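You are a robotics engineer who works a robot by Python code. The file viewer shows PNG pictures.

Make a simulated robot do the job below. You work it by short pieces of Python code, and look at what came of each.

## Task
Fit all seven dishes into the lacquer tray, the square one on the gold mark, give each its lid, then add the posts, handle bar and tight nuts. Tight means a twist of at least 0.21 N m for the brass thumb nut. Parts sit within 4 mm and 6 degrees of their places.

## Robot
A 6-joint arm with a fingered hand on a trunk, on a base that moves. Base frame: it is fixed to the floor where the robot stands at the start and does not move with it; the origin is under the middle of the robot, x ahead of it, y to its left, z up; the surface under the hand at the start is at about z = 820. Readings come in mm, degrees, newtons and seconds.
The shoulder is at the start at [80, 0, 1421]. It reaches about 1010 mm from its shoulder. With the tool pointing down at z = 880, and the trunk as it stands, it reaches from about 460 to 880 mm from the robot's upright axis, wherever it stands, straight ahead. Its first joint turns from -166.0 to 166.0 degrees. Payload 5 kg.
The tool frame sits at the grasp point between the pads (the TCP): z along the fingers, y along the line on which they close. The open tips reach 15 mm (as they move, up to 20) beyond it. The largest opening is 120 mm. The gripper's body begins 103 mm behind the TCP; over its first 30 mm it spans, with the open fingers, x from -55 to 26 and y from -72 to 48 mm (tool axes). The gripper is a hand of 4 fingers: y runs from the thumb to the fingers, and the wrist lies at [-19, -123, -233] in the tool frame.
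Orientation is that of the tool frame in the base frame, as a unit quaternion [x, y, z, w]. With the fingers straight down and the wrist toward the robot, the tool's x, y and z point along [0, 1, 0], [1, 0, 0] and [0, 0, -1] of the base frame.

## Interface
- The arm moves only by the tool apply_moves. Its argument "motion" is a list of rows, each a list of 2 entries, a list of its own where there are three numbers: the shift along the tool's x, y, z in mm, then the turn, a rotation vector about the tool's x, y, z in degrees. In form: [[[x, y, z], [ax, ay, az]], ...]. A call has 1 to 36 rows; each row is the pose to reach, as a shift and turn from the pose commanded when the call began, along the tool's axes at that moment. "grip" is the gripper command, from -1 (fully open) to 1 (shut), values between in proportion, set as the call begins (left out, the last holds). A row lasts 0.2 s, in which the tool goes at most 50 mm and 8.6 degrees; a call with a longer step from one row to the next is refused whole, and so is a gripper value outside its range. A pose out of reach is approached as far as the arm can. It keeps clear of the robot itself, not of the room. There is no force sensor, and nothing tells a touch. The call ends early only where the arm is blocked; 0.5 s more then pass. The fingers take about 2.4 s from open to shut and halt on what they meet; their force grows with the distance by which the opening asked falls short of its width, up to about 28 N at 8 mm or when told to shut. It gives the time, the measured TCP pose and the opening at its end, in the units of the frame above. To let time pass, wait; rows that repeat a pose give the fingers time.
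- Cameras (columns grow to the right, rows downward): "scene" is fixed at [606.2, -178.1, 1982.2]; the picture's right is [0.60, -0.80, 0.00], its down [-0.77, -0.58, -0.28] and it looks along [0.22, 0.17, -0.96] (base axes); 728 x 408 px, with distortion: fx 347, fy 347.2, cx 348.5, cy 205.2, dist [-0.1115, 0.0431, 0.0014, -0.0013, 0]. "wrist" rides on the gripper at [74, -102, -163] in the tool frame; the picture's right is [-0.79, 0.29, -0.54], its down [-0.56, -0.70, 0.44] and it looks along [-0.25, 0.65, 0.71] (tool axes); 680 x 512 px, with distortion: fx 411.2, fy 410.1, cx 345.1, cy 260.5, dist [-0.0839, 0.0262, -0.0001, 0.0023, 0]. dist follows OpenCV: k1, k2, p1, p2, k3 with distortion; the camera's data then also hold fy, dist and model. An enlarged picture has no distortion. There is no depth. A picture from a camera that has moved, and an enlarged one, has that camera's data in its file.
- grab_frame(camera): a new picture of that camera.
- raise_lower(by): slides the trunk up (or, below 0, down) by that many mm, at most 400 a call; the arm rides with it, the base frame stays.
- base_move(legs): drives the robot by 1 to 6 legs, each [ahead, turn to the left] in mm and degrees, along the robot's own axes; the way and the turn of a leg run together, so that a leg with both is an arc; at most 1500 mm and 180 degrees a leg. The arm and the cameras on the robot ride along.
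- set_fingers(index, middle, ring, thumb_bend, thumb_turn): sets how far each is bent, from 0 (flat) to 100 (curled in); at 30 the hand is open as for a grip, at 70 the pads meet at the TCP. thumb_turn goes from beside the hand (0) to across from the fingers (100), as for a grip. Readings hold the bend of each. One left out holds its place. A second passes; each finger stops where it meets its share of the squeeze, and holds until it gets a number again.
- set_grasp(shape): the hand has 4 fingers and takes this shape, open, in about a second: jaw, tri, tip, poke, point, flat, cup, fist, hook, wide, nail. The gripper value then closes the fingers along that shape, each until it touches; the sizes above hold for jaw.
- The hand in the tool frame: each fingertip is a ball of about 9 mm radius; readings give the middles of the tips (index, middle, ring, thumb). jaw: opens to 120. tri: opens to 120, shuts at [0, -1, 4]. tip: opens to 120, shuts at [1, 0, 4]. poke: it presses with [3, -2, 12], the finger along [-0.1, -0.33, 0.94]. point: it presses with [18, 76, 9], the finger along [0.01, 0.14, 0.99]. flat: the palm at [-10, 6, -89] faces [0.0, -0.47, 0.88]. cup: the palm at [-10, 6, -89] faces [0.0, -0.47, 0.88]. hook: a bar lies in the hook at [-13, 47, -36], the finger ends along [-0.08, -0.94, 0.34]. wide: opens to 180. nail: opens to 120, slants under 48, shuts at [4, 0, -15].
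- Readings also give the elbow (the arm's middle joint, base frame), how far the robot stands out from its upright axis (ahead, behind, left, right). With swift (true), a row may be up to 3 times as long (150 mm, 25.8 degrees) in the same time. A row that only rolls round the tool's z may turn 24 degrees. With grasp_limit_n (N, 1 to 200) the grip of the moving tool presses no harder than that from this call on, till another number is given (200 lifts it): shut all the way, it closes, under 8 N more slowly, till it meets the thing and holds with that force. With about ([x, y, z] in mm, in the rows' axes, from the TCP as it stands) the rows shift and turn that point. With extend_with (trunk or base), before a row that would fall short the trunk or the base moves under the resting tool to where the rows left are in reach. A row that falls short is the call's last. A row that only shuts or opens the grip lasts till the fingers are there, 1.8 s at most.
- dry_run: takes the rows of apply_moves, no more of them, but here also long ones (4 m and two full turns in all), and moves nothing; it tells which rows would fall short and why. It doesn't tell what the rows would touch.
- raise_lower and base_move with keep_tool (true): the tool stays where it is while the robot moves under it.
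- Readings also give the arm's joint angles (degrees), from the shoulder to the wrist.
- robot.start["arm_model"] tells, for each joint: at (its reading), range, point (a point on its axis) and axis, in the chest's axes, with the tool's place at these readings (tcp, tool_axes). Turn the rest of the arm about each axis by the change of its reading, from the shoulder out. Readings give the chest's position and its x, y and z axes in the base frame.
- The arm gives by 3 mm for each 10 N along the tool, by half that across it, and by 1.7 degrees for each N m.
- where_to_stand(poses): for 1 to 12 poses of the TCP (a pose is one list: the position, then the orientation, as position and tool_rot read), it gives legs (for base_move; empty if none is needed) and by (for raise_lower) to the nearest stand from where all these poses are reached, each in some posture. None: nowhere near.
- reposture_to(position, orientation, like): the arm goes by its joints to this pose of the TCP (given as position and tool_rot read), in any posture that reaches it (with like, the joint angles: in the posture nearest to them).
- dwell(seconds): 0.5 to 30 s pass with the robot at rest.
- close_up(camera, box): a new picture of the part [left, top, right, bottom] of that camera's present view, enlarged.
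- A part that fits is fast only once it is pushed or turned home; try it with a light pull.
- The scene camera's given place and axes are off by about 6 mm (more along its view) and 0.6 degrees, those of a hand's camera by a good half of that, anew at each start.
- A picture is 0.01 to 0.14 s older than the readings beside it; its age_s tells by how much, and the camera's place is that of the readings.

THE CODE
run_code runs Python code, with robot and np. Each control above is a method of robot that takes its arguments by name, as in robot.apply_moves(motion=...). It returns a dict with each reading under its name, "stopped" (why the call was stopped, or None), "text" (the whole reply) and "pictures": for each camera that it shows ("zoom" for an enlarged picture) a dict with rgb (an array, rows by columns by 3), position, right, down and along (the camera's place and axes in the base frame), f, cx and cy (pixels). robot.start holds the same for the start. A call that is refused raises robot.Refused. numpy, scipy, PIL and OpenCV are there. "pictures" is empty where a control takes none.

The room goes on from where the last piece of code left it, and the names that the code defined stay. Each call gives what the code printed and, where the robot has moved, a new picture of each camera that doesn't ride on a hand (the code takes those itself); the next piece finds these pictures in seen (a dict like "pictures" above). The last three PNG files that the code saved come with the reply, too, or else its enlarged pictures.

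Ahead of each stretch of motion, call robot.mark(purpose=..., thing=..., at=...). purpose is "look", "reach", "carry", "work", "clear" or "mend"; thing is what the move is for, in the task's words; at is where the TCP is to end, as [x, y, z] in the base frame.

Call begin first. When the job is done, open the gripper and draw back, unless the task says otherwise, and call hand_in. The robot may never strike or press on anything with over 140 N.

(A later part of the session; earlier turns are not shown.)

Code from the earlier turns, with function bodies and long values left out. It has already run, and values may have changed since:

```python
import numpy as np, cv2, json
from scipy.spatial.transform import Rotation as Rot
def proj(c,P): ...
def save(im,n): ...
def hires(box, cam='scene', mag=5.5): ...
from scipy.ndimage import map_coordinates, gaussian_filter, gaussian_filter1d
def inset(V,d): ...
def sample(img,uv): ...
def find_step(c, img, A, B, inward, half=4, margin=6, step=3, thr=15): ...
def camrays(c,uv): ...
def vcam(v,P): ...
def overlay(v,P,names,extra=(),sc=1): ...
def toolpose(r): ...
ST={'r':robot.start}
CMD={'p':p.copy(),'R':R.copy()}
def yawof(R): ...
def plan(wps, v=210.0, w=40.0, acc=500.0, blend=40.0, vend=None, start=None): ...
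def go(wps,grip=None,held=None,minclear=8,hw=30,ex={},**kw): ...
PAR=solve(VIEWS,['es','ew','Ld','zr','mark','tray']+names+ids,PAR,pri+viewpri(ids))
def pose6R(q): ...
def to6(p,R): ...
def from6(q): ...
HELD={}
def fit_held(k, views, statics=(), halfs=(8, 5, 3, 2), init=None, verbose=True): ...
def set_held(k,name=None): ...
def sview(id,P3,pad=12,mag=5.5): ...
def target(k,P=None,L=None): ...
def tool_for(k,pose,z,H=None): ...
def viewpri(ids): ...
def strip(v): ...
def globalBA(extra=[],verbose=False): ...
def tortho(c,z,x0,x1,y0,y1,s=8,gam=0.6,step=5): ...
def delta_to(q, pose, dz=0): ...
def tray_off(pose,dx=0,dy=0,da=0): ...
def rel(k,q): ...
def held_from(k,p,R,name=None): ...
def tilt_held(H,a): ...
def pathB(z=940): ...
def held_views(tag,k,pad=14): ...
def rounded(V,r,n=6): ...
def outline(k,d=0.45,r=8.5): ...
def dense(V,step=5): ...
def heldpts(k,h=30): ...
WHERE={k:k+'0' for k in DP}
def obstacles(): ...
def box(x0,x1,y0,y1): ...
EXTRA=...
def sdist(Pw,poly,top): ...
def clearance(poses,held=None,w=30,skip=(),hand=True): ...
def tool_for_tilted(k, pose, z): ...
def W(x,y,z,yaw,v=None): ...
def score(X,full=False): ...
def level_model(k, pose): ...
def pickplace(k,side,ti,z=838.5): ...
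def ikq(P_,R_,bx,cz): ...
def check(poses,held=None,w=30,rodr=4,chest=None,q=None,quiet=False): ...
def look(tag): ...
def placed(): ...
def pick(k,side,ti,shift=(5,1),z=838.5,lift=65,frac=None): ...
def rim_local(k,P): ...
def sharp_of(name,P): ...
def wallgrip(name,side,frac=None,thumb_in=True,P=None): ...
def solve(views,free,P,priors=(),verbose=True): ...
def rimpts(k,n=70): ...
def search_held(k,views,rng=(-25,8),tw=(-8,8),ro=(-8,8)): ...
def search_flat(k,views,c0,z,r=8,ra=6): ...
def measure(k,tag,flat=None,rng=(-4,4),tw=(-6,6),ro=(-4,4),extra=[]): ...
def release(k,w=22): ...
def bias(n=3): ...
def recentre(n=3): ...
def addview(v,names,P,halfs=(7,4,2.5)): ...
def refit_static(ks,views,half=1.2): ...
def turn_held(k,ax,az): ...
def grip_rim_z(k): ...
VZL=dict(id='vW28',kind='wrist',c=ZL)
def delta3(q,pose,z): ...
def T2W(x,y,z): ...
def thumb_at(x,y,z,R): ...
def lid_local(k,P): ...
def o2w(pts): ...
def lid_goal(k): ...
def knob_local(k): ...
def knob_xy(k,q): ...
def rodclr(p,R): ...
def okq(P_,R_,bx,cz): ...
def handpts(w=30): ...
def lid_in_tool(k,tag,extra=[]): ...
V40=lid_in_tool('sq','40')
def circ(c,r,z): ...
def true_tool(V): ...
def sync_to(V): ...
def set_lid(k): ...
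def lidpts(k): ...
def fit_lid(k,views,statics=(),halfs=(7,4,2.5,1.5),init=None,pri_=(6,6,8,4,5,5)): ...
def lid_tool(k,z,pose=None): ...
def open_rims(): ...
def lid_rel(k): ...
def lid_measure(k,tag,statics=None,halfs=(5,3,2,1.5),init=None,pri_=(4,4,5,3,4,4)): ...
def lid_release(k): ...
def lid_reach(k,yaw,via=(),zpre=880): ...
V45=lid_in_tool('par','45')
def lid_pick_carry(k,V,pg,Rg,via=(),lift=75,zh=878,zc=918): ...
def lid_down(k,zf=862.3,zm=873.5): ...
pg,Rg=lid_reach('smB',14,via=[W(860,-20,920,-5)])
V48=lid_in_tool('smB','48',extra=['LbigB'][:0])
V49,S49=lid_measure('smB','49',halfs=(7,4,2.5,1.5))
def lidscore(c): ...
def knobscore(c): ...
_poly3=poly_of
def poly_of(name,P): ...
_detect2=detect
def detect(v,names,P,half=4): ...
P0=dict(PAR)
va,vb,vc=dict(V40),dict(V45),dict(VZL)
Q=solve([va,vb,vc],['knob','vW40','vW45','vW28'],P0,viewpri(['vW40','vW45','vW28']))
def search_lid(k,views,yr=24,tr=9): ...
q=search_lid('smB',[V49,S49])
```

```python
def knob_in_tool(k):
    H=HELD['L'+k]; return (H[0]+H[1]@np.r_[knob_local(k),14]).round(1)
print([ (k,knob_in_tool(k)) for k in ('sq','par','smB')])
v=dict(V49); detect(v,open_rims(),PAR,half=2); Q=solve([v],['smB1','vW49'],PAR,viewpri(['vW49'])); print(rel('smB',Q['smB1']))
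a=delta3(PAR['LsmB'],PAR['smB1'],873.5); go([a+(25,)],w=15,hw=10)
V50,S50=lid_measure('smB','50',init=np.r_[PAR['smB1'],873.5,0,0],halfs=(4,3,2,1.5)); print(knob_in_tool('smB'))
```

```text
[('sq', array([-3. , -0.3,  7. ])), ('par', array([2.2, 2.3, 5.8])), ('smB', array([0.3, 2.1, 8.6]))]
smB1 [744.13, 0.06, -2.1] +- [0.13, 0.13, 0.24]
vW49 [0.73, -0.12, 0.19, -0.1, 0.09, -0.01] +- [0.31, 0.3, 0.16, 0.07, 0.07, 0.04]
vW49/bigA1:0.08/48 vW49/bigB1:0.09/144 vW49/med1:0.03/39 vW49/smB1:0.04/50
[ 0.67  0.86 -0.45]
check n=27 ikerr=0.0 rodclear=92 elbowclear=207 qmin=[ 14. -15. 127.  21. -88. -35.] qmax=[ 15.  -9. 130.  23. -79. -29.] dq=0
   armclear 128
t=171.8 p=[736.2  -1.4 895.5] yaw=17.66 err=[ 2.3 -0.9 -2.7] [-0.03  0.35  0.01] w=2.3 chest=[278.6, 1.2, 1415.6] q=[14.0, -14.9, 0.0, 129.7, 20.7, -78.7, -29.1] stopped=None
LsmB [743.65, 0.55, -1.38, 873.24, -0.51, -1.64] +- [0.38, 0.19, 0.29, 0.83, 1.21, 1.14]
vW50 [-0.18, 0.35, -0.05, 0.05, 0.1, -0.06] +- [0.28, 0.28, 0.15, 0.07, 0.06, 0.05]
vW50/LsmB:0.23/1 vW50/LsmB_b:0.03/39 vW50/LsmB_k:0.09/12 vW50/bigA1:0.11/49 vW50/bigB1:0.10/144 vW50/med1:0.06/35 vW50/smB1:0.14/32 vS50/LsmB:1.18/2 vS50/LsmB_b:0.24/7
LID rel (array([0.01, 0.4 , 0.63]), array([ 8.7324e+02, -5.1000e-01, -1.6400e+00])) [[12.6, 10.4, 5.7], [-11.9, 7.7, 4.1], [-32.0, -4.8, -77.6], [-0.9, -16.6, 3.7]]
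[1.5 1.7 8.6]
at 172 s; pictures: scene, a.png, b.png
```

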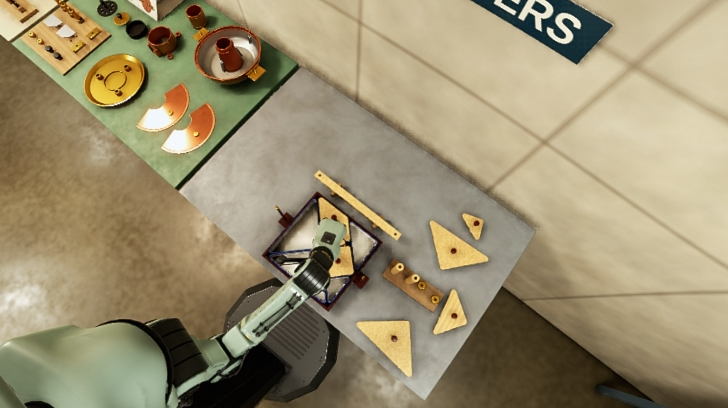

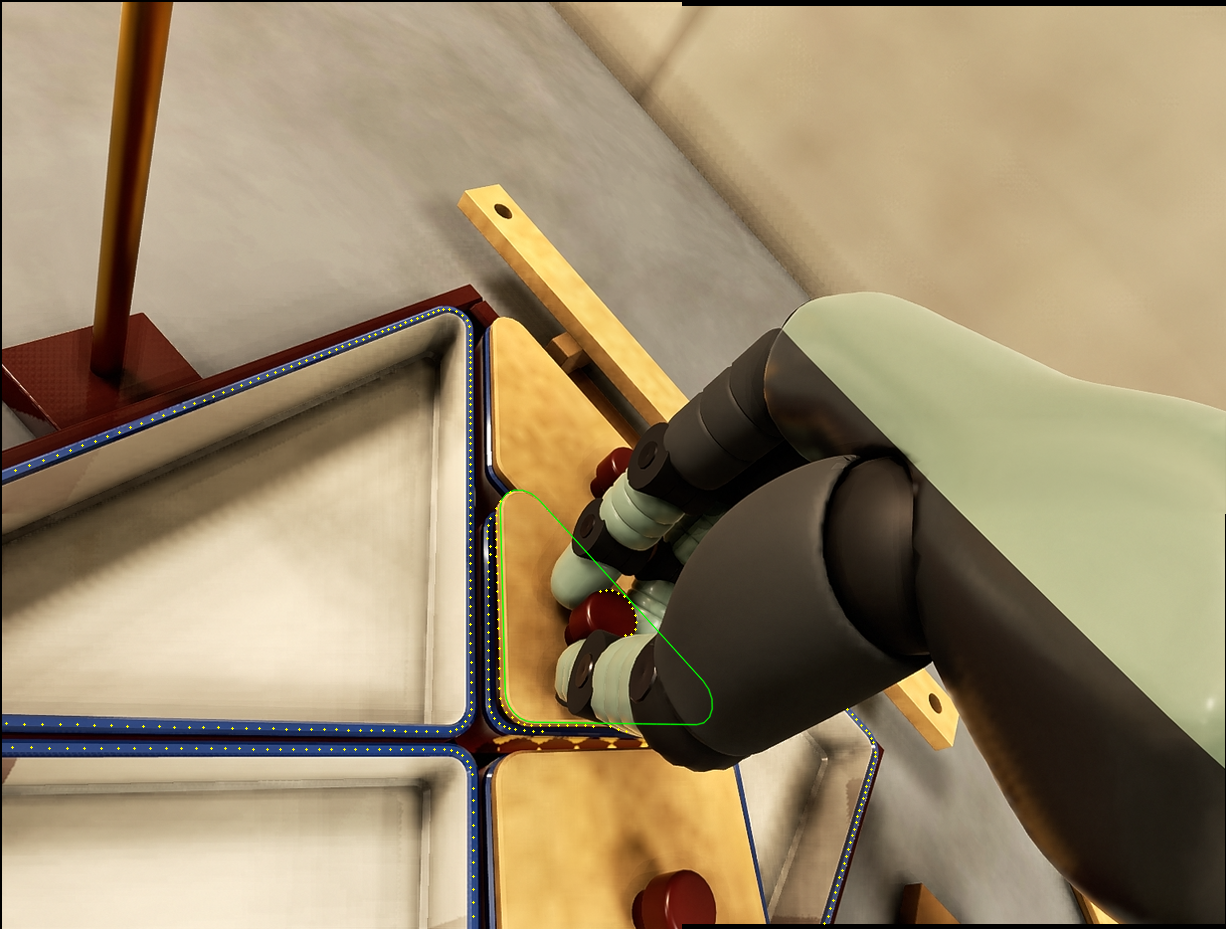

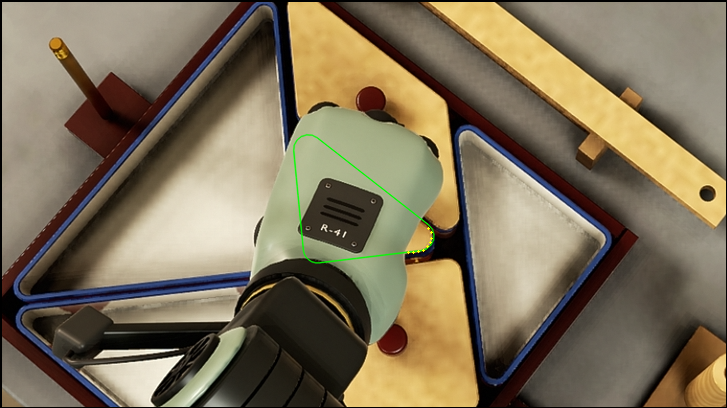

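```python
PAR['smB1']=Q['smB1'].copy()
def lid_down(k,zf=862.3,zm=873.5,level=True):
    q=PAR['L'+k].copy(); d=PAR[k+'1']
    if not level: q[4:]=0
    wps=([delta3(q,d,zm)] if q[3]>zm+1 else [])+[delta3(q,d,zf)]
    go(wps,v=30,w=15,blend=2,hw=10)
    return np.r_[d,864.0,0,0]
q=lid_down('smB',level=False)
V51,S51=lid_measure('smB','51',init=q,halfs=(3,2,1.5),statics=[n for n in open_rims() if n!='smB1'])
```

```text
check n=2 ikerr=0.0 rodclear=91 elbowclear=243 qmin=[ 14. -16. 129.  21. -77. -29.] qmax=[ 14. -16. 129.  21. -76. -29.] dq=1
   armclear 132
t=172.6 p=[738.2  -1.2 886.9] yaw=16.92 err=[ 3.8 -0.3 -0.4] [0.12 0.13 0.  ] w=1.8 chest=[278.2, 1.3, 1415.6] q=[14.1, -15.5, 0.0, 128.4, 20.8, -76.4, -29.1] stopped=None
LsmB [745.16, -1.09, -6.57, 862.91, 0.05, -0.38] +- [0.36, 0.16, 0.29, 0.66, 0.95, 0.76]
vW51 [-0.12, 0.64, -1.61, -0.02, 0.08, -0.03] +- [0.28, 0.27, 0.15, 0.07, 0.06, 0.05]
vW51/LsmB:0.12/8 vW51/LsmB_b:0.08/38 vW51/LsmB_k:0.22/13 vW51/bigA1:0.06/49 vW51/bigB1:0.09/142 vW51/med1:0.06/34 vS51/LsmB:1.42/2 vS51/LsmB_b:0.44/7
LID rel (array([ 1.03, -1.15, -4.47]), array([ 8.6291e+02,  5.0000e-02, -3.8000e-01])) [[10.4, 10.2, 6.3], [-11.5, 7.4, 4.9], [-32.0, -4.8, -77.6], [-0.1, -15.9, 4.3]]
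at 173 s; pictures: scene, a.png, b.png
```

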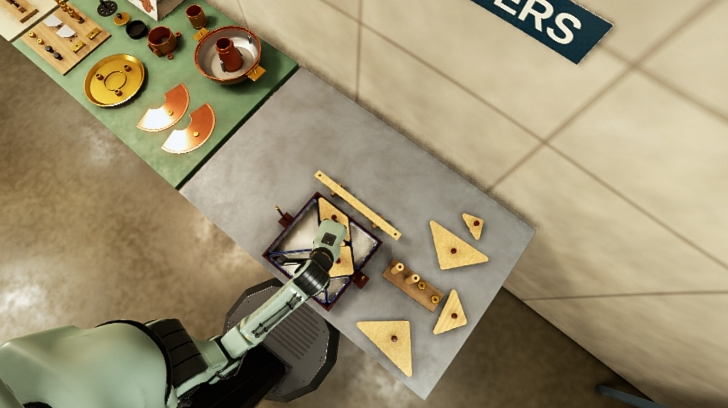

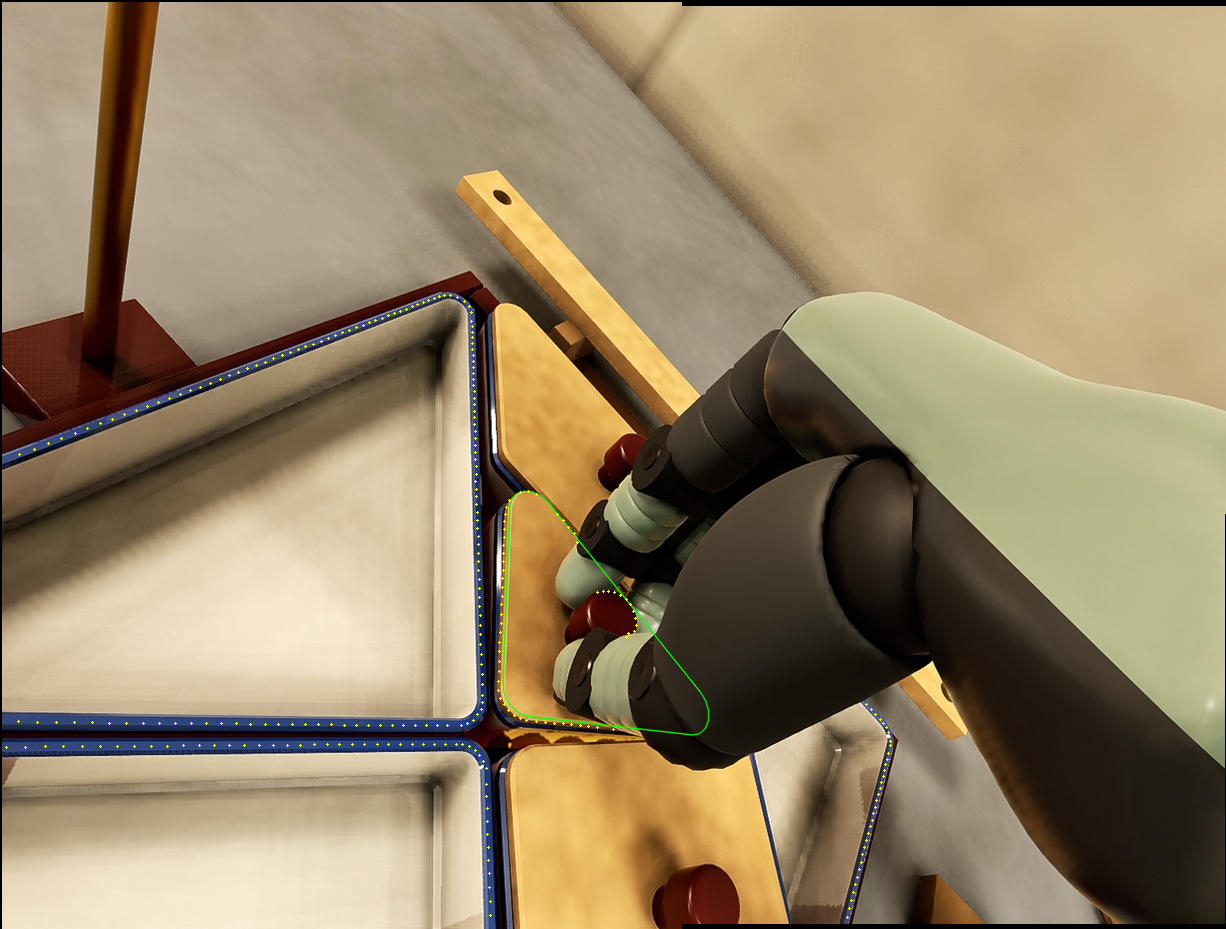

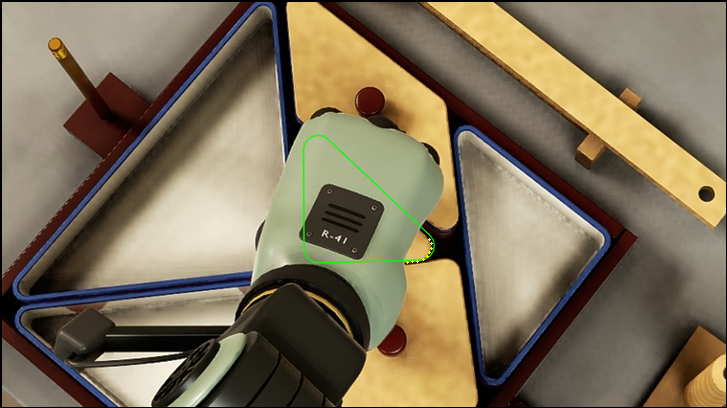

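```python
p,R=delta_to(PAR['LsmB'],tray_off(target('smB'),0.2,0.2,0),0.8)
go([(p,R)],v=30,w=10,hw=10)
V52,S52=lid_measure('smB','52',init=np.r_[target('smB'),863.5,0,0],halfs=(3,2,1.5),statics=[n for n in open_rims() if n!='smB1']); print(rel('smB',PAR['LsmB']))
```

```text
check n=3 ikerr=0.0 rodclear=86 elbowclear=238 qmin=[ 15. -16. 128.  22. -79. -35.] qmax=[ 16. -15. 128.  25. -77. -31.] dq=2
   armclear 124
t=173.5 p=[734.9  -1.2 887.1] yaw=21.87 err=[ 2.   0.1 -1. ] [-0.24  0.03 -0.  ] w=1.6 chest=[278.3, 1.3, 1415.6] q=[15.8, -14.7, 0.0, 127.8, 24.4, -79.0, -35.0] stopped=None
LsmB [744.03, -0.06, -3.91, 862.17, -0.11, -0.27] +- [0.4, 0.15, 0.32, 0.67, 0.88, 0.75]
vW52 [-0.67, 0.37, 0.93, 0.13, -0.01, -0.17] +- [0.28, 0.26, 0.15, 0.06, 0.06, 0.05]
vW52/LsmB:0.11/11 vW52/LsmB_b:0.06/41 vW52/LsmB_k:0.14/13 vW52/bigA1:0.10/51 vW52/bigB1:0.06/146 vW52/med1:0.07/35 vS52/LsmB:1.43/2 vS52/LsmB_b:1.38/4
LID rel (array([-0.1 , -0.12, -1.81]), array([ 8.6217e+02, -1.1000e-01, -2.7000e-01])) [[10.4, 10.2, 6.3], [-12.2, 7.1, 3.8], [-32.0, -4.8, -77.6], [-0.1, -15.9, 4.3]]
[ 0.57  0.73 -2.25]
at 173 s; pictures: scene, a.png, b.png
```

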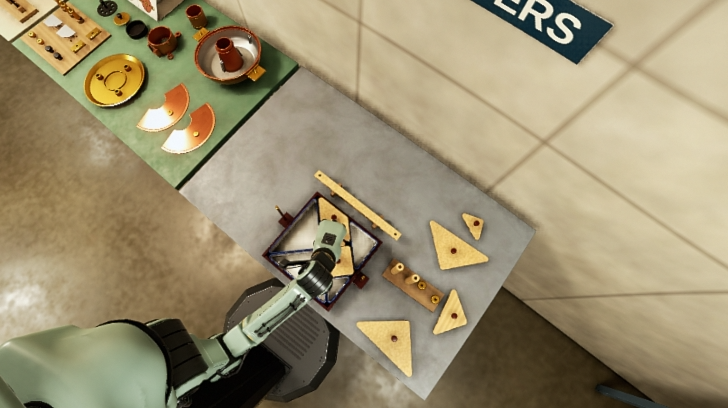

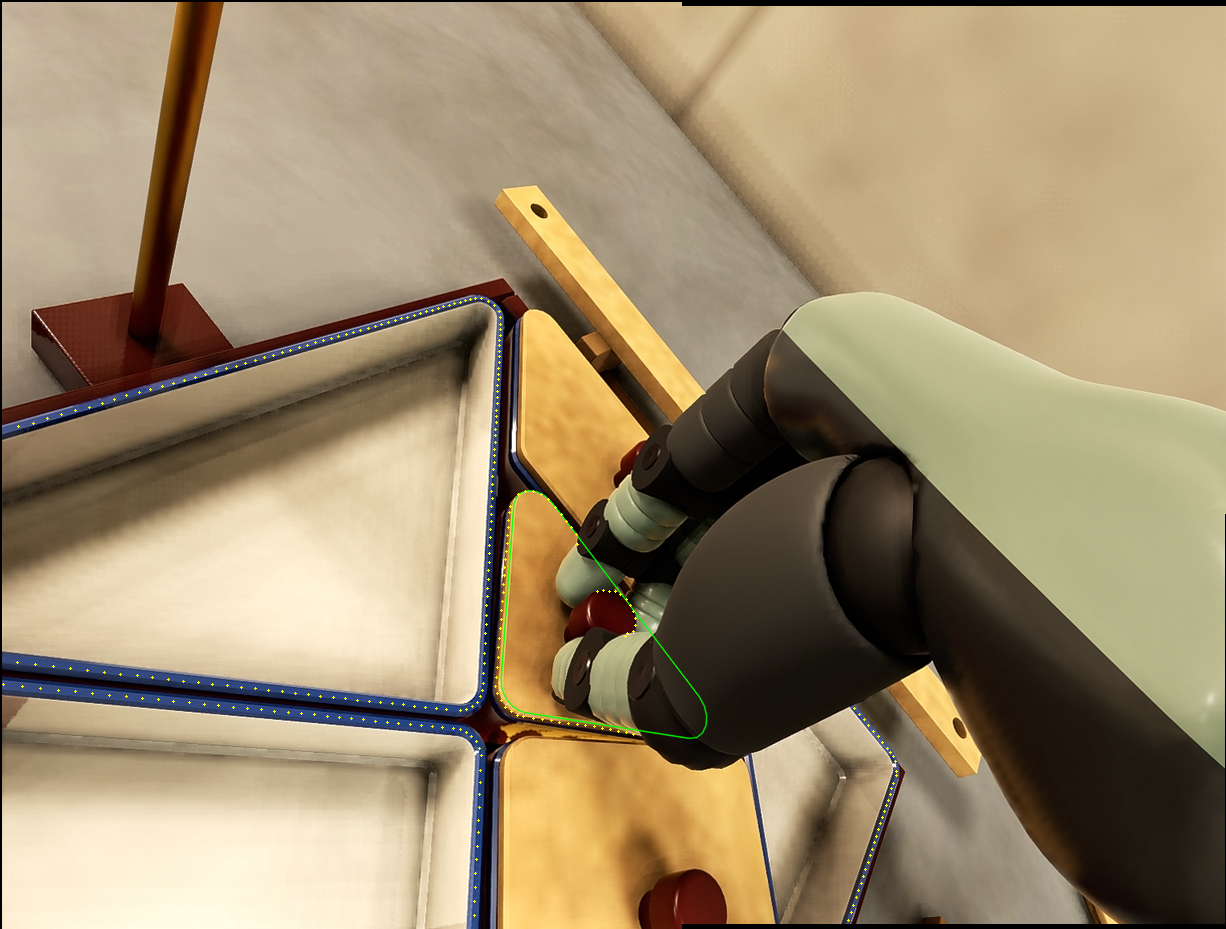

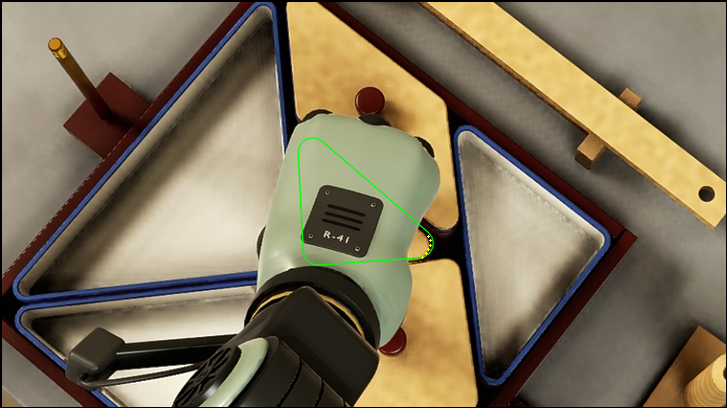

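```python
lid_release('smB')
pg,Rg=lid_reach('med',-38,via=[W(790,-10,928,15),W(875,-170,930,-8),W(870,-380,925,-32)])
V53=lid_in_tool('med','53'); save(overlay(V53,PAR,['Lmed','Lmed_k']),'a.png')
S53=sview('vS53',poly_of('tray',PAR),pad=6); save(tortho(vcam(S53,PAR),864,-150,150,-150,150,s=3,step=20),'b.png')
refit_static(['bigA','bigB','med','smA'],[S53])
```

```text
t=175.4 p=[735.4  -0.9 889. ] yaw=21.87 err=[ 2.6  0.4 -0.6] [-0.24  0.03 -0.  ] w=31.6 chest=[278.4, 1.3, 1415.6] q=[15.7, -14.6, 0.0, 128.0, 24.3, -79.2, -34.7] stopped=None
[[10.5, 25.1, 5.0], [-10.8, 24.6, 4.4], [-33.2, -8.5, -65.6], [-0.1, -26.2, 4.0]]
bias [ 2.6  0.4 -0.6]
{'knobpar': (28.5, 0), 'knobsmB': (27.6, 0), 'posts': (9.7, 8), 'board': (35.0, 14)}
check n=17 ikerr=0.0 rodclear=85 elbowclear=149 qmin=[ 12. -14.  87.   5. -89. -34.] qmax=[ 52.  22. 132.  24. -72.  -8.] dq=7
   armclear 80
t=179.4 p=[ 784.3 -465.9  879.3] yaw=-38.05 err=[ 1.8 -2.6 -0.7] [ 0.36  0.05 -0.05] w=32.9 chest=[278.4, 0.9, 1415.6] q=[52.1, 20.6, 0.0, 86.9, 9.0, -71.7, -14.0] stopped=None
vW53 [ 0.44 -0.05 -0.54 -0.15  0.05 -0.19] 123
bigA [-1.61  0.93 -0.03] 189
bigB [-1.64  1.54 -0.  ] 189
med [ 1.14 -1.56 -0.09] 128
smA [-2.01 -1.45 -0.19] 86
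at 179 s; pictures: scene, a.png, b.png
```

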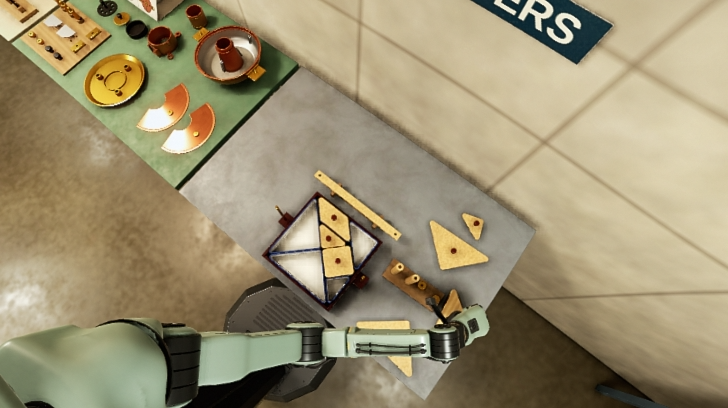

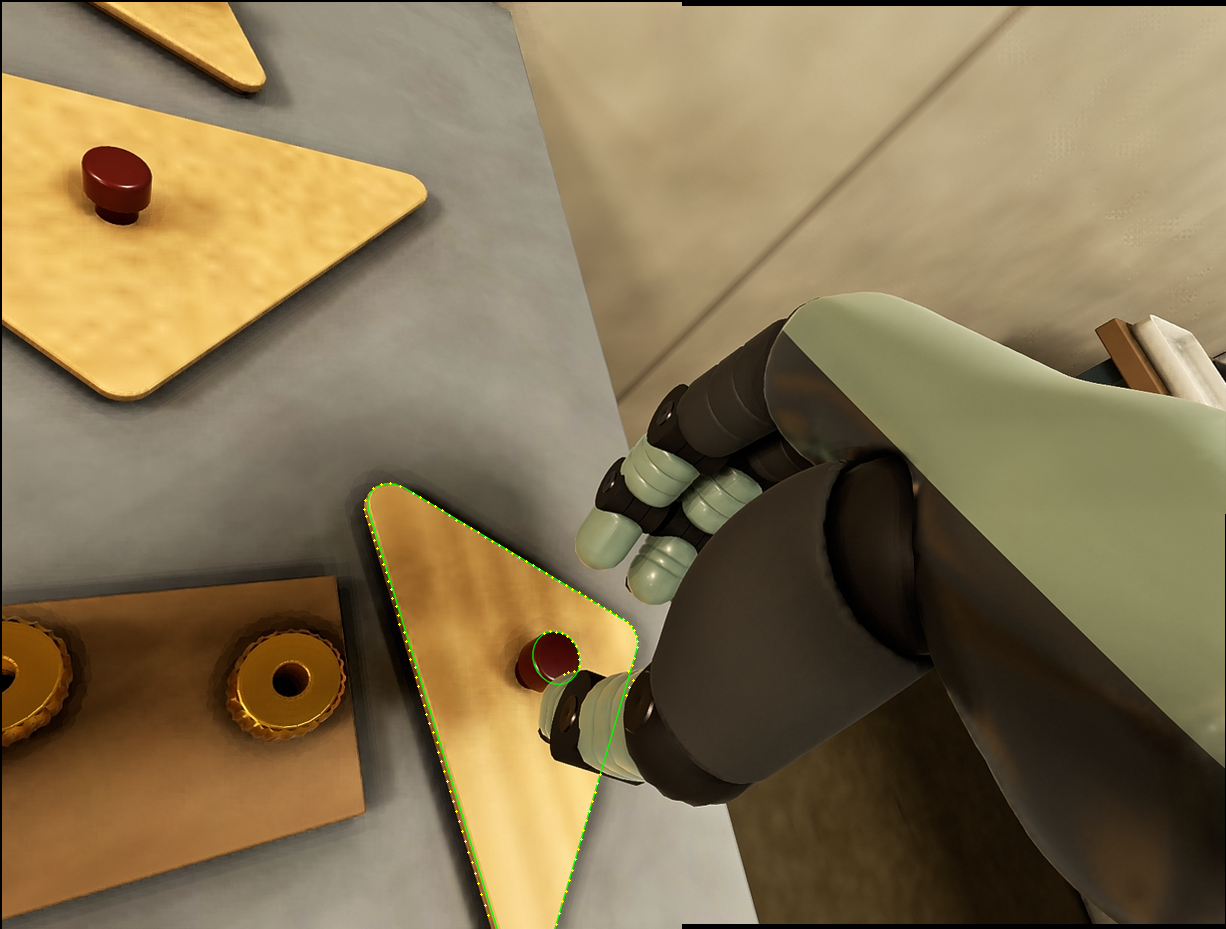

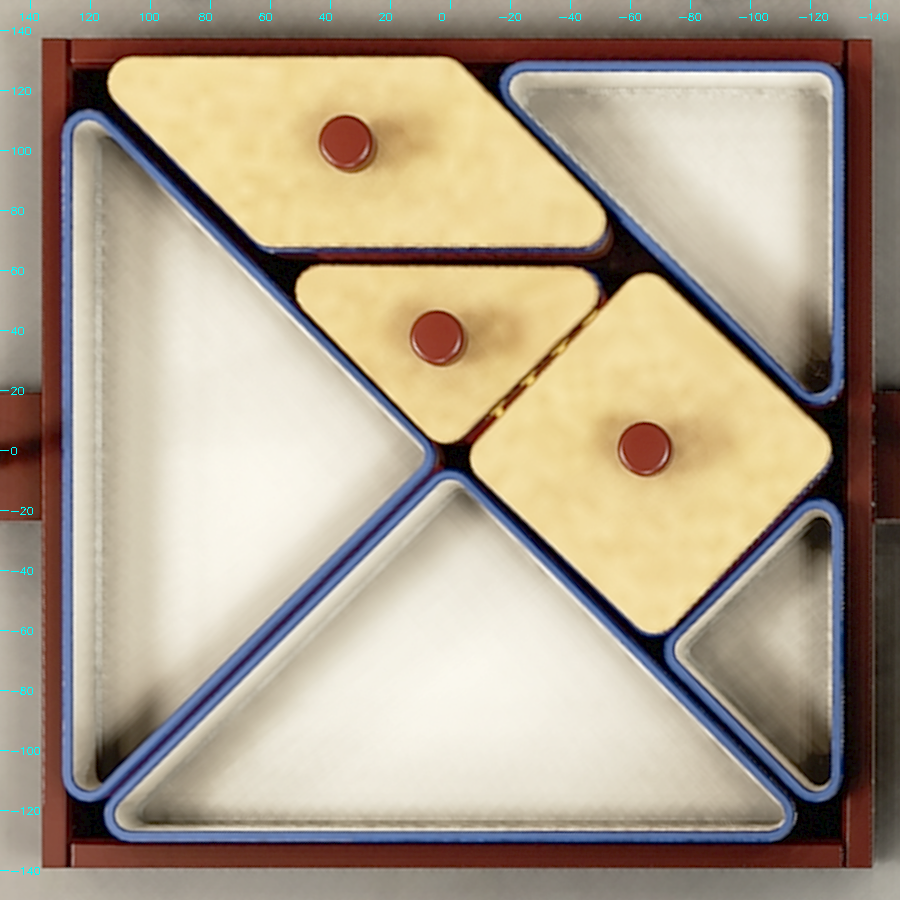

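```python
import inspect
print(EXTRA, WHERE)
print(pg,yawof(Rg))
```

```text
[(array([[ 858., -180.],
       [ 915., -180.],
       [ 915.,  192.],
       [ 858.,  192.]]), 855, 'bar'), (array([[ 750., -410.],
       [ 825., -410.],
       [ 825., -205.],
       [ 750., -205.]]), 850, 'board'), (array([[ 765., -310.],
       [ 805., -310.],
       [ 805., -218.],
       [ 765., -218.]]), 960, 'posts'), (array([[ 705.33183657,   -7.91329367],
       [ 703.20305548,   -6.31936002],
       [ 700.68591177,   -5.46126857],
       [ 698.026801  ,   -5.42301529],
       [ 695.48601546,   -6.20834467],
       [ 693.31226495,   -7.74038321],
       [ 640.35020517,  -59.20025602],
       [ 638.75627152,  -61.3290371 ],
       [ 637.89818007,  -63.84618081],
       [ 637.85992679,  -66.50529158],
       [ 638.64525618,  -69.04607712],
       [ 640.17729472,  -71.21982764],
       [ 691.63716752, -124.18188741],
       [ 693.76594861, -125.77582106],
       [ 696.28309232, -126.63391251],
       [ 698.94220309, -126.67216579],
       [ 701.48298862, -125.88683641],
       [ 703.65673914, -124.35479787],
       [ 756.61879892,  -72.89492506],
       [ 758.21273256,  -70.76614398],
       [ 759.07082401,  -68.24900027],
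       [ 759.1090773 ,  -65.5898895 ],
       [ 758.32374791,  -63.04910396],
       [ 756.79170937,  -60.87535344]]), 864.3, 'lidsq'), (array([[707.48450204, -66.04759054],
       [706.27873068, -61.54759054],
       [702.98450204, -58.25336191],
       [698.48450204, -57.04759054],
       [693.98450204, -58.25336191],
       [690.69027341, -61.54759054],
       [689.48450204, -66.04759054],
       [690.69027341, -70.54759054],
       [693.98450204, -73.84181917],
       [698.48450204, -75.04759054],
       [702.98450204, -73.84181917],
       [706.27873068, -70.54759054]]), 885, 'knobsq'), (array([[ 7.70461565e+02,  6.39494565e+01],
       [ 7.69576890e+02,  6.29512660e+01],
       [ 7.68859258e+02,  6.18269711e+01],
       [ 7.68326339e+02,  6.06042558e+01],
       [ 7.67991257e+02,  5.93132273e+01],
       [ 7.67862261e+02,  5.79856751e+01],
       [ 7.65948727e+02, -4.64295296e+01],
       [ 7.66804309e+02, -5.03047763e+01],
       [ 7.69325962e+02, -5.33692206e+01],
       [ 7.72964001e+02, -5.49548535e+01],
       [ 7.76925380e+02, -5.47160277e+01],
       [ 7.80346569e+02, -5.27048042e+01],
       [ 8.28172966e+02, -6.59981326e+00],
       [ 8.29057641e+02, -5.60162270e+00],
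       [ 8.29775273e+02, -4.47732782e+00],
       [ 8.30308192e+02, -3.25461248e+00],
       [ 8.30643274e+02, -1.96358400e+00],
       [ 8.30772270e+02, -6.36031780e-01],
       [ 8.32685804e+02,  1.03779173e+02],
       [ 8.31830223e+02,  1.07654420e+02],
       [ 8.29308569e+02,  1.10718864e+02],
       [ 8.25670530e+02,  1.12304497e+02],
       [ 8.21709151e+02,  1.12065671e+02],
       [ 8.18287962e+02,  1.10054447e+02]]), 864.3, 'lidpar'), (array([[808.31726557,  28.67482164],
       [807.11149421,  33.17482164],
       [803.81726557,  36.46905027],
       [799.31726557,  37.67482164],
       [794.81726557,  36.46905027],
       [791.52303694,  33.17482164],
       [790.31726557,  28.67482164],
       [791.52303694,  24.17482164],
       [794.81726557,  20.880593  ],
       [799.31726557,  19.67482164],
       [803.81726557,  20.880593  ],
       [807.11149421,  24.17482164]]), 885, 'knobpar'), (array([[707.91855893,   8.42957459],
       [706.21248434,   6.38956408],
       [705.2203089 ,   3.92219275],
       [705.03915366,   1.26898409],
       [705.68675135,  -1.31034734],
       [707.0997106 ,  -3.56331861],
       [747.31830912, -49.676458  ],
       [750.55296235, -51.97571347],
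       [754.47889963, -52.55586326],
       [758.24031785, -51.29044229],
       [761.01727692, -48.45529581],
       [762.204436  , -44.66844876],
       [768.09897686,  41.66328915],
       [767.43755076,  45.57635352],
       [765.07172175,  48.76263824],
       [761.51720967,  50.52757482],
       [757.54885177,  50.48643011],
       [754.03169831,  48.64817312]]), 864.3, 'lidsmB'), (array([[ 7.47791562e+02,  2.97232781e-01],
       [ 7.46585791e+02,  4.79723278e+00],
       [ 7.43291562e+02,  8.09146142e+00],
       [ 7.38791562e+02,  9.29723278e+00],
       [ 7.34291562e+02,  8.09146142e+00],
       [ 7.30997333e+02,  4.79723278e+00],
       [ 7.29791562e+02,  2.97232781e-01],
       [ 7.30997333e+02, -4.20276722e+00],
       [ 7.34291562e+02, -7.49699585e+00],
       [ 7.38791562e+02, -8.70276722e+00],
       [ 7.43291562e+02, -7.49699585e+00],
       [ 7.46585791e+02, -4.20276722e+00]]), 885, 'knobsmB')] {'bigA': 'bigA1', 'bigB': 'bigB1', 'med': 'med1', 'smA': 'smA1', 'smB': 'smB1', 'sq': 'sq1', 'par': 'par1'}
[ 782.54531239 -463.28876386  844.5       ] -38.0
at 179 s; pictures: none, as the robot has not moved
```

```python
save(V53['c']['rgb'],'a.png'); print(V53['c']['rgb'].shape)
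r=robot.grab_frame(camera='scene'); save(r['pictures']['scene']['rgb'],'b.png')
```

```text
(929, 1226, 3)
at 179 s; pictures: a.png, b.png
```

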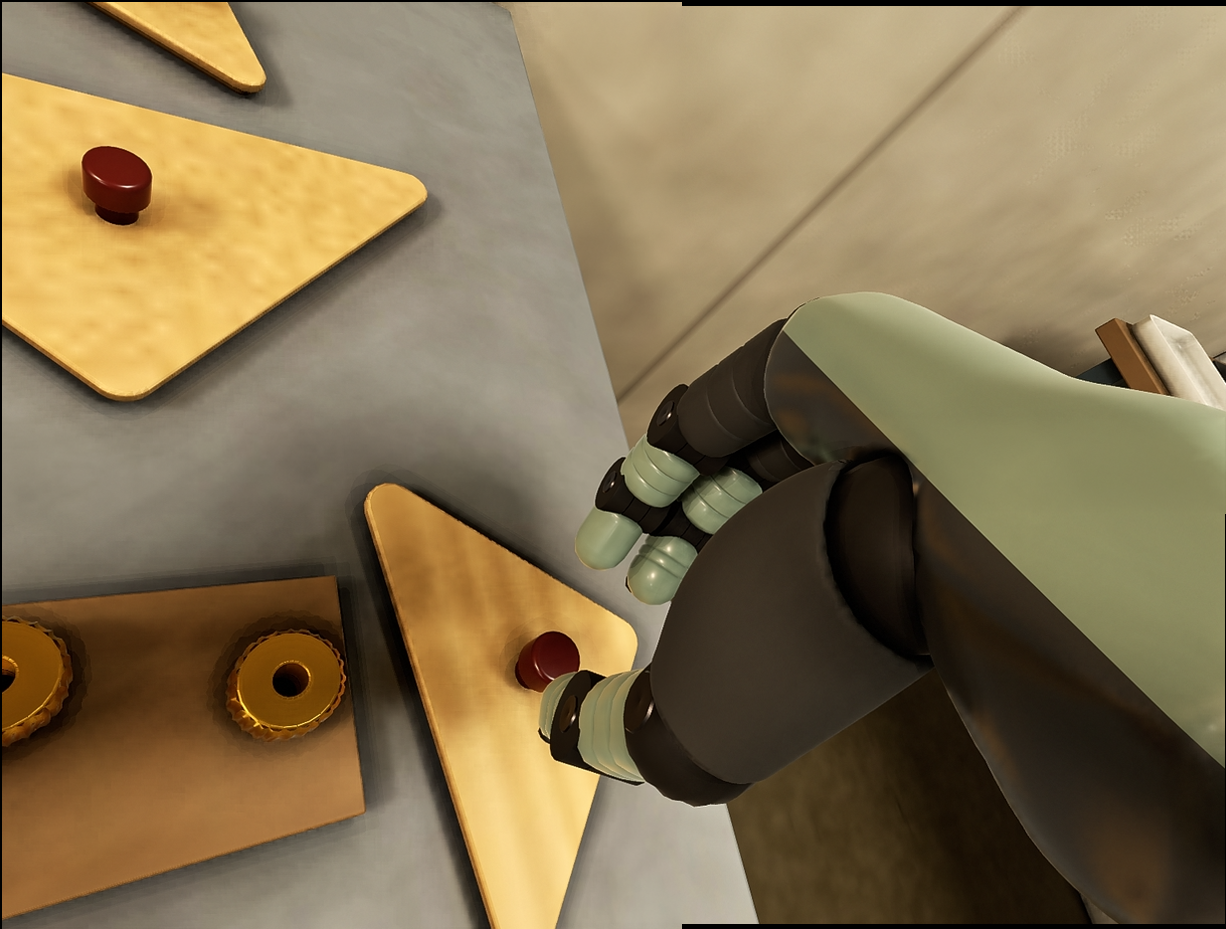

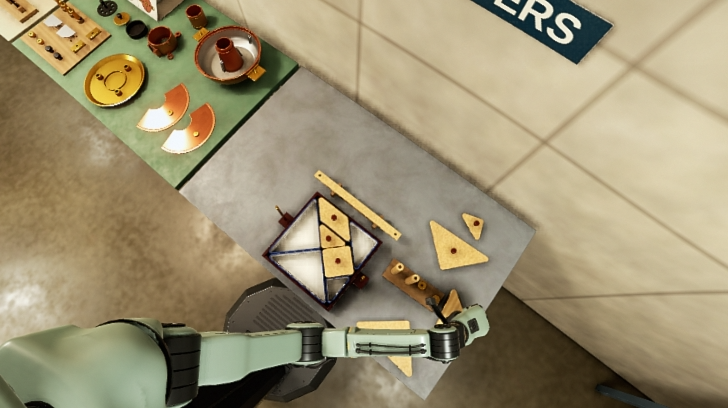

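```python
NV53=dict(id='vW53',kind='wrist',c=hires([0,300,230,440],cam='wrist',mag=5),r=ST['r'])
save(NV53['c']['rgb'],'a.png')
# dry check of carry path
k='med'
q=PAR['Lmed']; p,R=from6(np.r_[q[:3],PAR['lid'][2],0,0]); HELD['Lmed']=(Rg.T@(p-pg),Rg.T@R)
hp=lidpts(k); pp,Rp=lid_tool(k,878); print(pp,yawof(Rp),PAR['med1'])
for via in ([W(890,-400,930,-30), W(890,-170,930,-10)],[W(880,-400,935,-30), W(895,-190,935,-10),W(780,-60,935,-5)],[W(783,-450,1000,-35),W(780,-200,1010,-15),W(700,-60,1010,-5)]):
    wps=[(pg+[0,0,85],Rg,120)]+list(via)+[(np.r_[pp[:2],925],Rp),(pp,Rp,80)]
    c0=dict(CMD); CMD['p']=pg.copy(); CMD['R']=Rg.copy()
    ps=plan(wps,blend=14,v=200,acc=450); print(clearance(ps[2:],hp,w=10)); print(check(ps,hp,10)[:2])
    CMD.update(c0)
```

```text
[791.35777997 -95.53594108 896.87562094] -3.0302648692512983 [785.27417709 -90.07895221  -1.74264621]
{'board': (25.2, 0), 'posts': (0.6, 7), 'med1': (7.7, 16), 'sq1': (9.9, 16), 'par1': (8.8, 16), 'lidsq': (6.4, 16), 'lidpar': (6.0, 16), 'lidsmB': (19.1, 16), 'wall': (18.6, 16), 'smA1': (33.2, 16), 'smB1': (20.8, 16), 'knobsq': (38.1, 16), 'floor': (39.7, 16), 'bar': (33.6, 16)}
check n=19 ikerr=0.0 rodclear=37 elbowclear=148 qmin=[ 19.  -4.  84.   7. -87. -15.] qmax=[ 52.  26. 124.  10. -68. -10.] dq=6
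   armclear 77
(np.float64(0.0038770829897965316), np.float64(36.62871097422331))
{'board': (26.3, 0), 'posts': (-1.2, 7), 'lidsq': (6.4, 17), 'knobsq': (24.9, 14), 'lidpar': (6.0, 17), 'knobpar': (27.8, 14), 'lidsmB': (19.1, 17), 'med1': (7.7, 17), 'smB1': (20.8, 17), 'sq1': (9.9, 17), 'par1': (8.8, 17), 'wall': (18.6, 17), 'smA1': (33.2, 17), 'floor': (39.7, 17), 'bar': (33.6, 17)}
check n=20 ikerr=0.0 rodclear=37 elbowclear=149 qmin=[ 15.  -4.  84.   6. -88. -15.] qmax=[ 52.  26. 128.  10. -68.  -9.] dq=6
   armclear 79
(np.float64(0.006085020549618817), np.float64(36.961399492685736))
{'board': (27.0, 0), 'posts': (15.5, 6), 'knobsq': (37.0, 16), 'med1': (7.7, 19), 'smB1': (20.8, 19), 'sq1': (9.9, 19), 'par1': (8.8, 19), 'lidsq': (6.4, 19), 'lidpar': (6.0, 19), 'lidsmB': (19.1, 19), 'wall': (18.6, 19), 'smA1': (33.2, 19), 'floor': (39.7, 19), 'bar': (33.6, 19)}
check n=22 ikerr=0.0 rodclear=-0 elbowclear=153 qmin=[  18.   -7.   84.    8. -104.  -15.] qmax=[ 52.  25. 146.  11. -68.  -9.] dq=7
   armclear 102
(np.float64(0.010766459643441684), np.float64(-0.36728016987114165))
at 179 s; pictures: a.png
```

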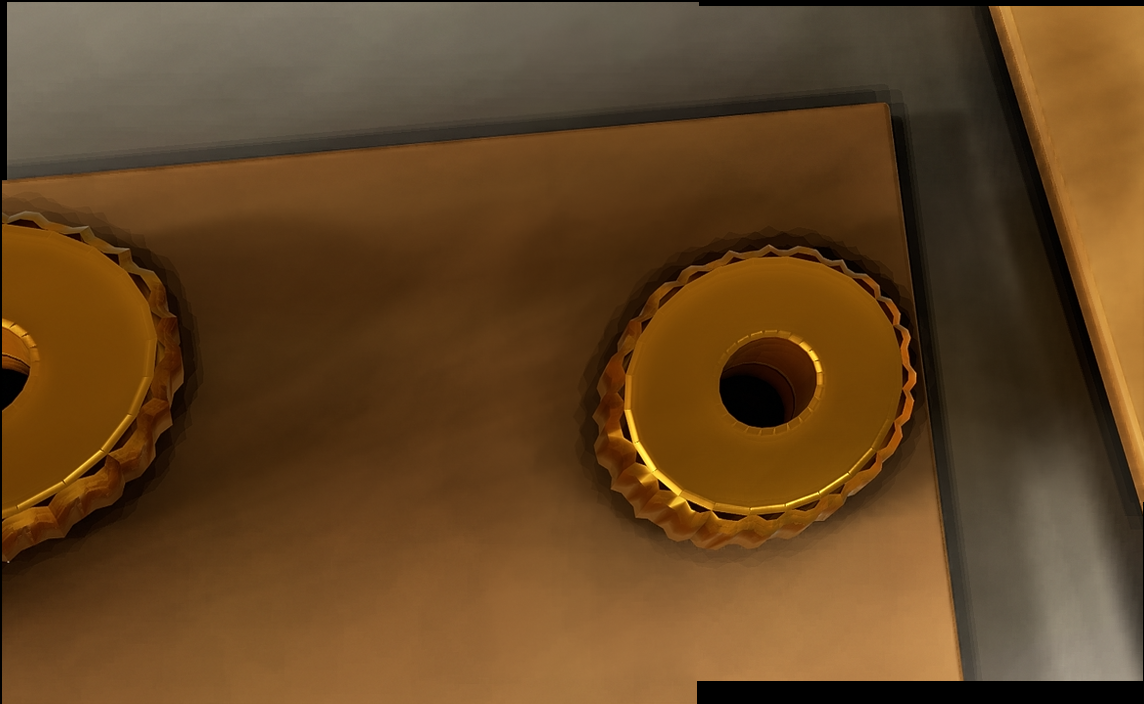

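```python
for via in ([W(925,-390,935,-30), W(925,-180,935,-10)],[W(915,-370,945,-30), W(920,-210,945,-15)],[W(790,-430,1005,-35),W(815,-130,1012,-10)],[W(860,-410,985,-32),W(870,-170,990,-10)]):
    wps=[(pg+[0,0,70],Rg,120)]+list(via)+[(np.r_[pp[:2],925],Rp),(pp,Rp,80)]
    c0=dict(CMD); CMD['p']=pg.copy(); CMD['R']=Rg.copy()
    ps=plan(wps,blend=14,v=200,acc=450); print({k_:v for k_,v in clearance(ps[2:],hp,w=10).items() if v[1]<len(ps)-4}); print(check(ps,hp,10)[:2])
    CMD.update(c0)
```

```text
{'board': (27.7, 0), 'posts': (29.1, 10)}
check n=19 ikerr=0.0 rodclear=37 elbowclear=148 qmin=[ 19.  -4.  83.   5. -87. -15.] qmax=[ 52.  29. 124.  10. -68.  -8.] dq=7
   armclear 72
(np.float64(0.00466678199952098), np.float64(36.96001501674222))
{'board': (28.6, 0), 'posts': (15.3, 9)}
check n=18 ikerr=0.0 rodclear=36 elbowclear=148 qmin=[ 19.  -4.  84.   4. -87. -15.] qmax=[ 52.  26. 124.  10. -68.  -7.] dq=6
   armclear 78
(np.float64(0.004581151628532481), np.float64(36.24070575315091))
{'board': (25.5, 0), 'posts': (18.3, 6)}
check n=19 ikerr=0.0 rodclear=30 elbowclear=149 qmin=[  19.   -4.   84.    7. -101.  -15.] qmax=[ 52.  24. 129.  10. -68.  -8.] dq=6
   armclear 102
(np.float64(0.004846922464913298), np.float64(29.838788596444083))
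{'board': (27.8, 0), 'posts': (-2.1, 6)}
check n=18 ikerr=0.0 rodclear=36 elbowclear=148 qmin=[ 19.  -4.  84.   7. -94. -15.] qmax=[ 52.  26. 125.  10. -68. -10.] dq=5
   armclear 102
(np.float64(0.005508672146441963), np.float64(36.17750273352958))
at 179 s; pictures: none, as the robot has not moved
```

```python
lid_pick_carry('med',V53,pg,Rg,via=[W(925,-390,935,-30), W(925,-180,935,-10)],lift=70,zh=878,zc=925)
V54,S54=lid_measure('med','54')
print(knob_in_tool('med'))
```

```text
cmd->true [ 2.1 -2.5 -0.1] [ 0.43 -0.19 -0.08]
check n=3 ikerr=0.0 rodclear=154 elbowclear=169 qmin=[ 52.  19.  83.   9. -70. -15.] qmax=[ 52.  20.  86.   9. -66. -14.] dq=2
   armclear 125
t=180.4 p=[ 780.7 -461.3  845.9] yaw=-38.05 err=[-1.8  2.   1.4] [ 0.31  0.15 -0.05] w=33.7 chest=[279.4, 1.0, 1415.6] q=[52.1, 19.3, 0.0, 83.2, 9.3, -66.9, -14.9] stopped=None
t=181.7 p=[ 780.2 -461.8  846.9] yaw=-38.05 err=[-2.3  1.5  2.4] [ 0.41  0.2  -0.05] w=13.1 chest=[279.4, 0.9, 1415.5] q=[52.1, 19.3, 0.0, 83.3, 9.2, -67.2, -14.9] stopped=None
[[10.8, 20.2, 5.5], [-12.3, 19.1, 5.8], [-33.2, -8.5, -65.6], [0.1, -14.7, 3.9]] [63.0, 63.0, 95.0, 67.0, 100.0]
{'board': (26.1, 0), 'posts': (31.1, 11), 'med1': (7.7, 16), 'sq1': (9.9, 16), 'par1': (8.8, 16), 'lidsq': (6.4, 16), 'lidpar': (6.0, 16), 'lidsmB': (19.1, 16), 'wall': (18.6, 16), 'smA1': (33.2, 16), 'smB1': (20.8, 16), 'knobsq': (38.1, 16), 'floor': (39.7, 16), 'bar': (33.6, 16)}
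check n=19 ikerr=0.0 rodclear=37 elbowclear=148 qmin=[ 20.  -4.  83.   5. -87. -15.] qmax=[ 52.  28. 124.  10. -68.  -8.] dq=7
   armclear 72
t=185.9 p=[788.2 -93.7 897. ] yaw=-3.32 err=[-0.4  2.  -2.3] [ 0.19 -0.17 -0.25] w=9.7 chest=[279.3, -0.8, 1415.4] q=[19.4, -4.5, 0.0, 122.5, 9.8, -82.6, -14.0] stopped=None
Lmed [790.83, -88.42, 3.7, 876.71, -1.87, 1.66] +- [0.22, 0.19, 0.24, 0.41, 0.39, 0.44]
vW54 [-0.07, 0.96, 0.51, 0.06, -0.03, 0.0] +- [0.44, 0.42, 0.36, 0.11, 0.11, 0.11]
vW54/Lmed:0.05/41 vW54/Lmed_b:0.06/50 vW54/Lmed_k:0.08/13 vW54/bigA1:0.05/7 vW54/bigB1:0.36/8 vW54/med1:0.12/31 vS54/Lmed:0.04/14 vS54/Lmed_b:0.16/12
LID rel (array([5.55, 1.66, 5.44]), array([876.71,  -1.87,   1.66])) [[12.6, 17.8, 5.7], [-11.8, 15.3, 3.8], [-32.9, -5.0, -78.6], [0.3, -7.8, 3.1]]
[1.3 8.6 6.3]
at 186 s; pictures: scene, a.png, b.png
```

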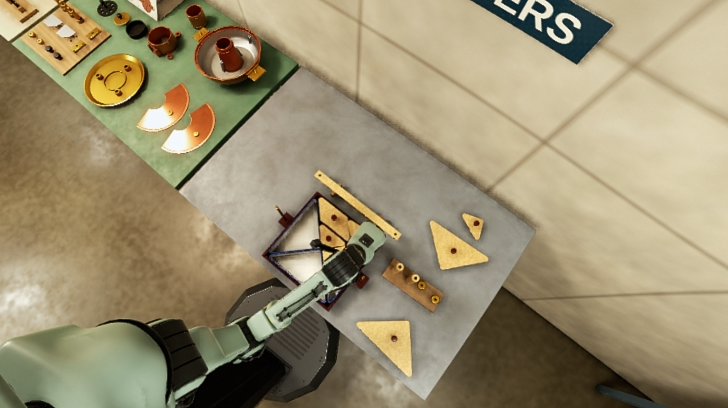

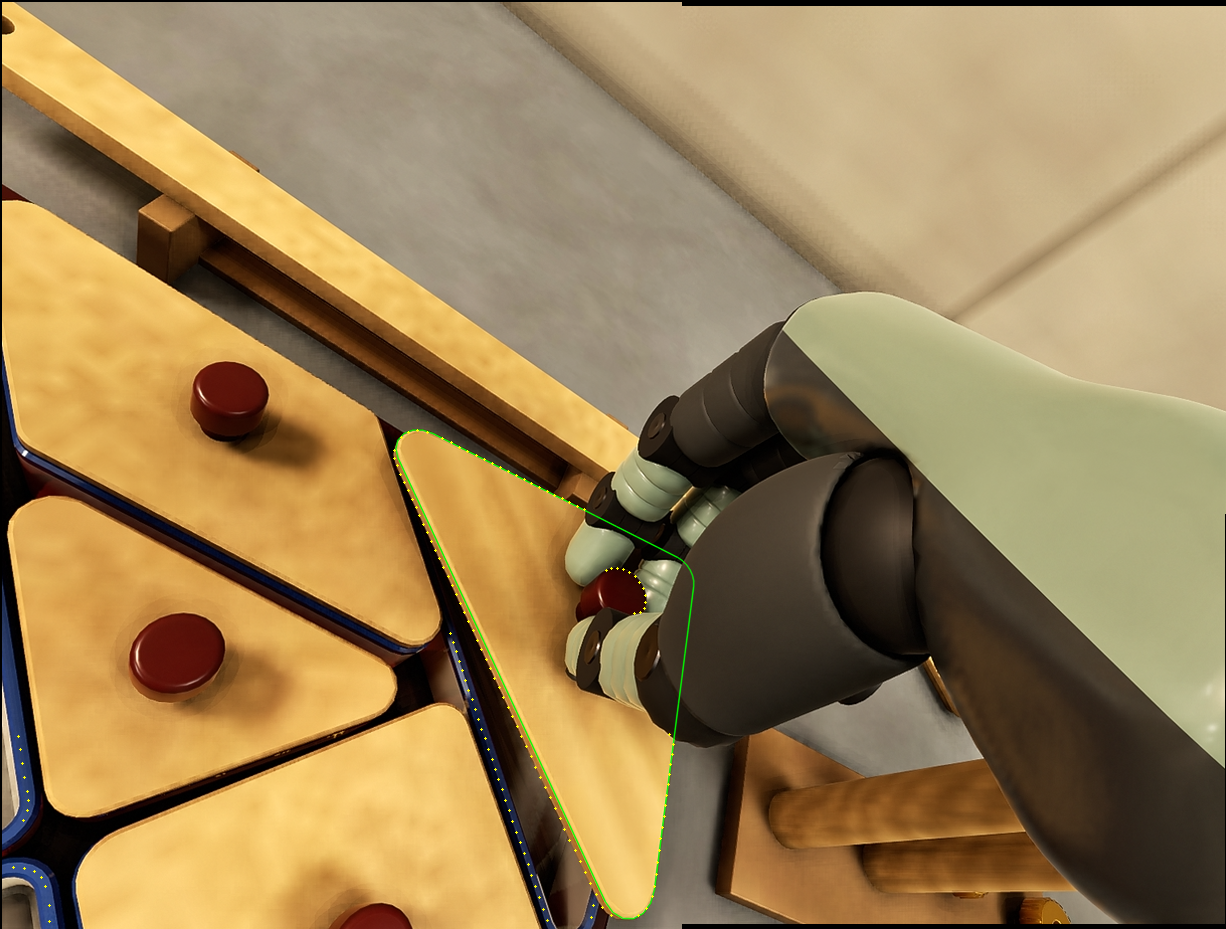

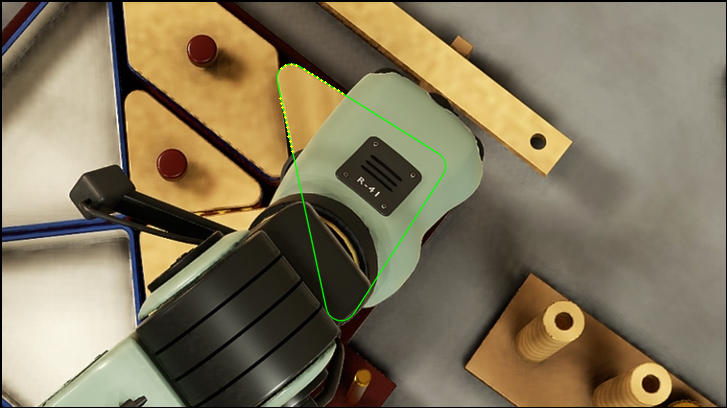

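```python
ini=lid_down('med')
V55,S55=lid_measure('med','55',init=ini)
print(knob_in_tool('med'))
```

```text
check n=4 ikerr=0.0 rodclear=27 elbowclear=187 qmin=[ 20.  -7. 122.   9. -81. -12.] qmax=[ 20.  -5. 124.   9. -78. -10.] dq=2
   armclear 93
t=187.0 p=[781.2 -96.  886.7] yaw=-8.46 err=[-0.4  1.7  2.2] [0.04 0.   0.07] w=9.7 chest=[277.9, 1.9, 1414.2] q=[20.0, -7.3, 0.0, 122.6, 9.1, -78.2, -9.7] stopped=None
Lmed [783.79, -91.48, -1.02, 866.79, -1.56, 0.99] +- [0.24, 0.21, 0.23, 0.75, 0.43, 0.45]
vW55 [0.27, 0.69, 0.28, 0.1, -0.06, -0.02] +- [0.53, 0.46, 0.55, 0.1, 0.11, 0.11]
vW55/Lmed:0.06/40 vW55/Lmed_b:0.27/43 vW55/Lmed_k:0.12/13 vW55/bigA1:0.11/6 vW55/bigB1:0.15/13 vW55/med1:0.56/2 vS55/Lmed:0.09/17 vS55/Lmed_b:0.14/18
LID rel (array([-1.49, -1.4 ,  0.73]), array([866.79,  -1.56,   0.99])) [[10.7, 18.6, 5.2], [-11.8, 15.3, 3.8], [-32.9, -5.0, -78.6], [0.3, -7.8, 3.1]]
[0.5 7.8 6. ]
at 187 s; pictures: scene, a.png, b.png
```

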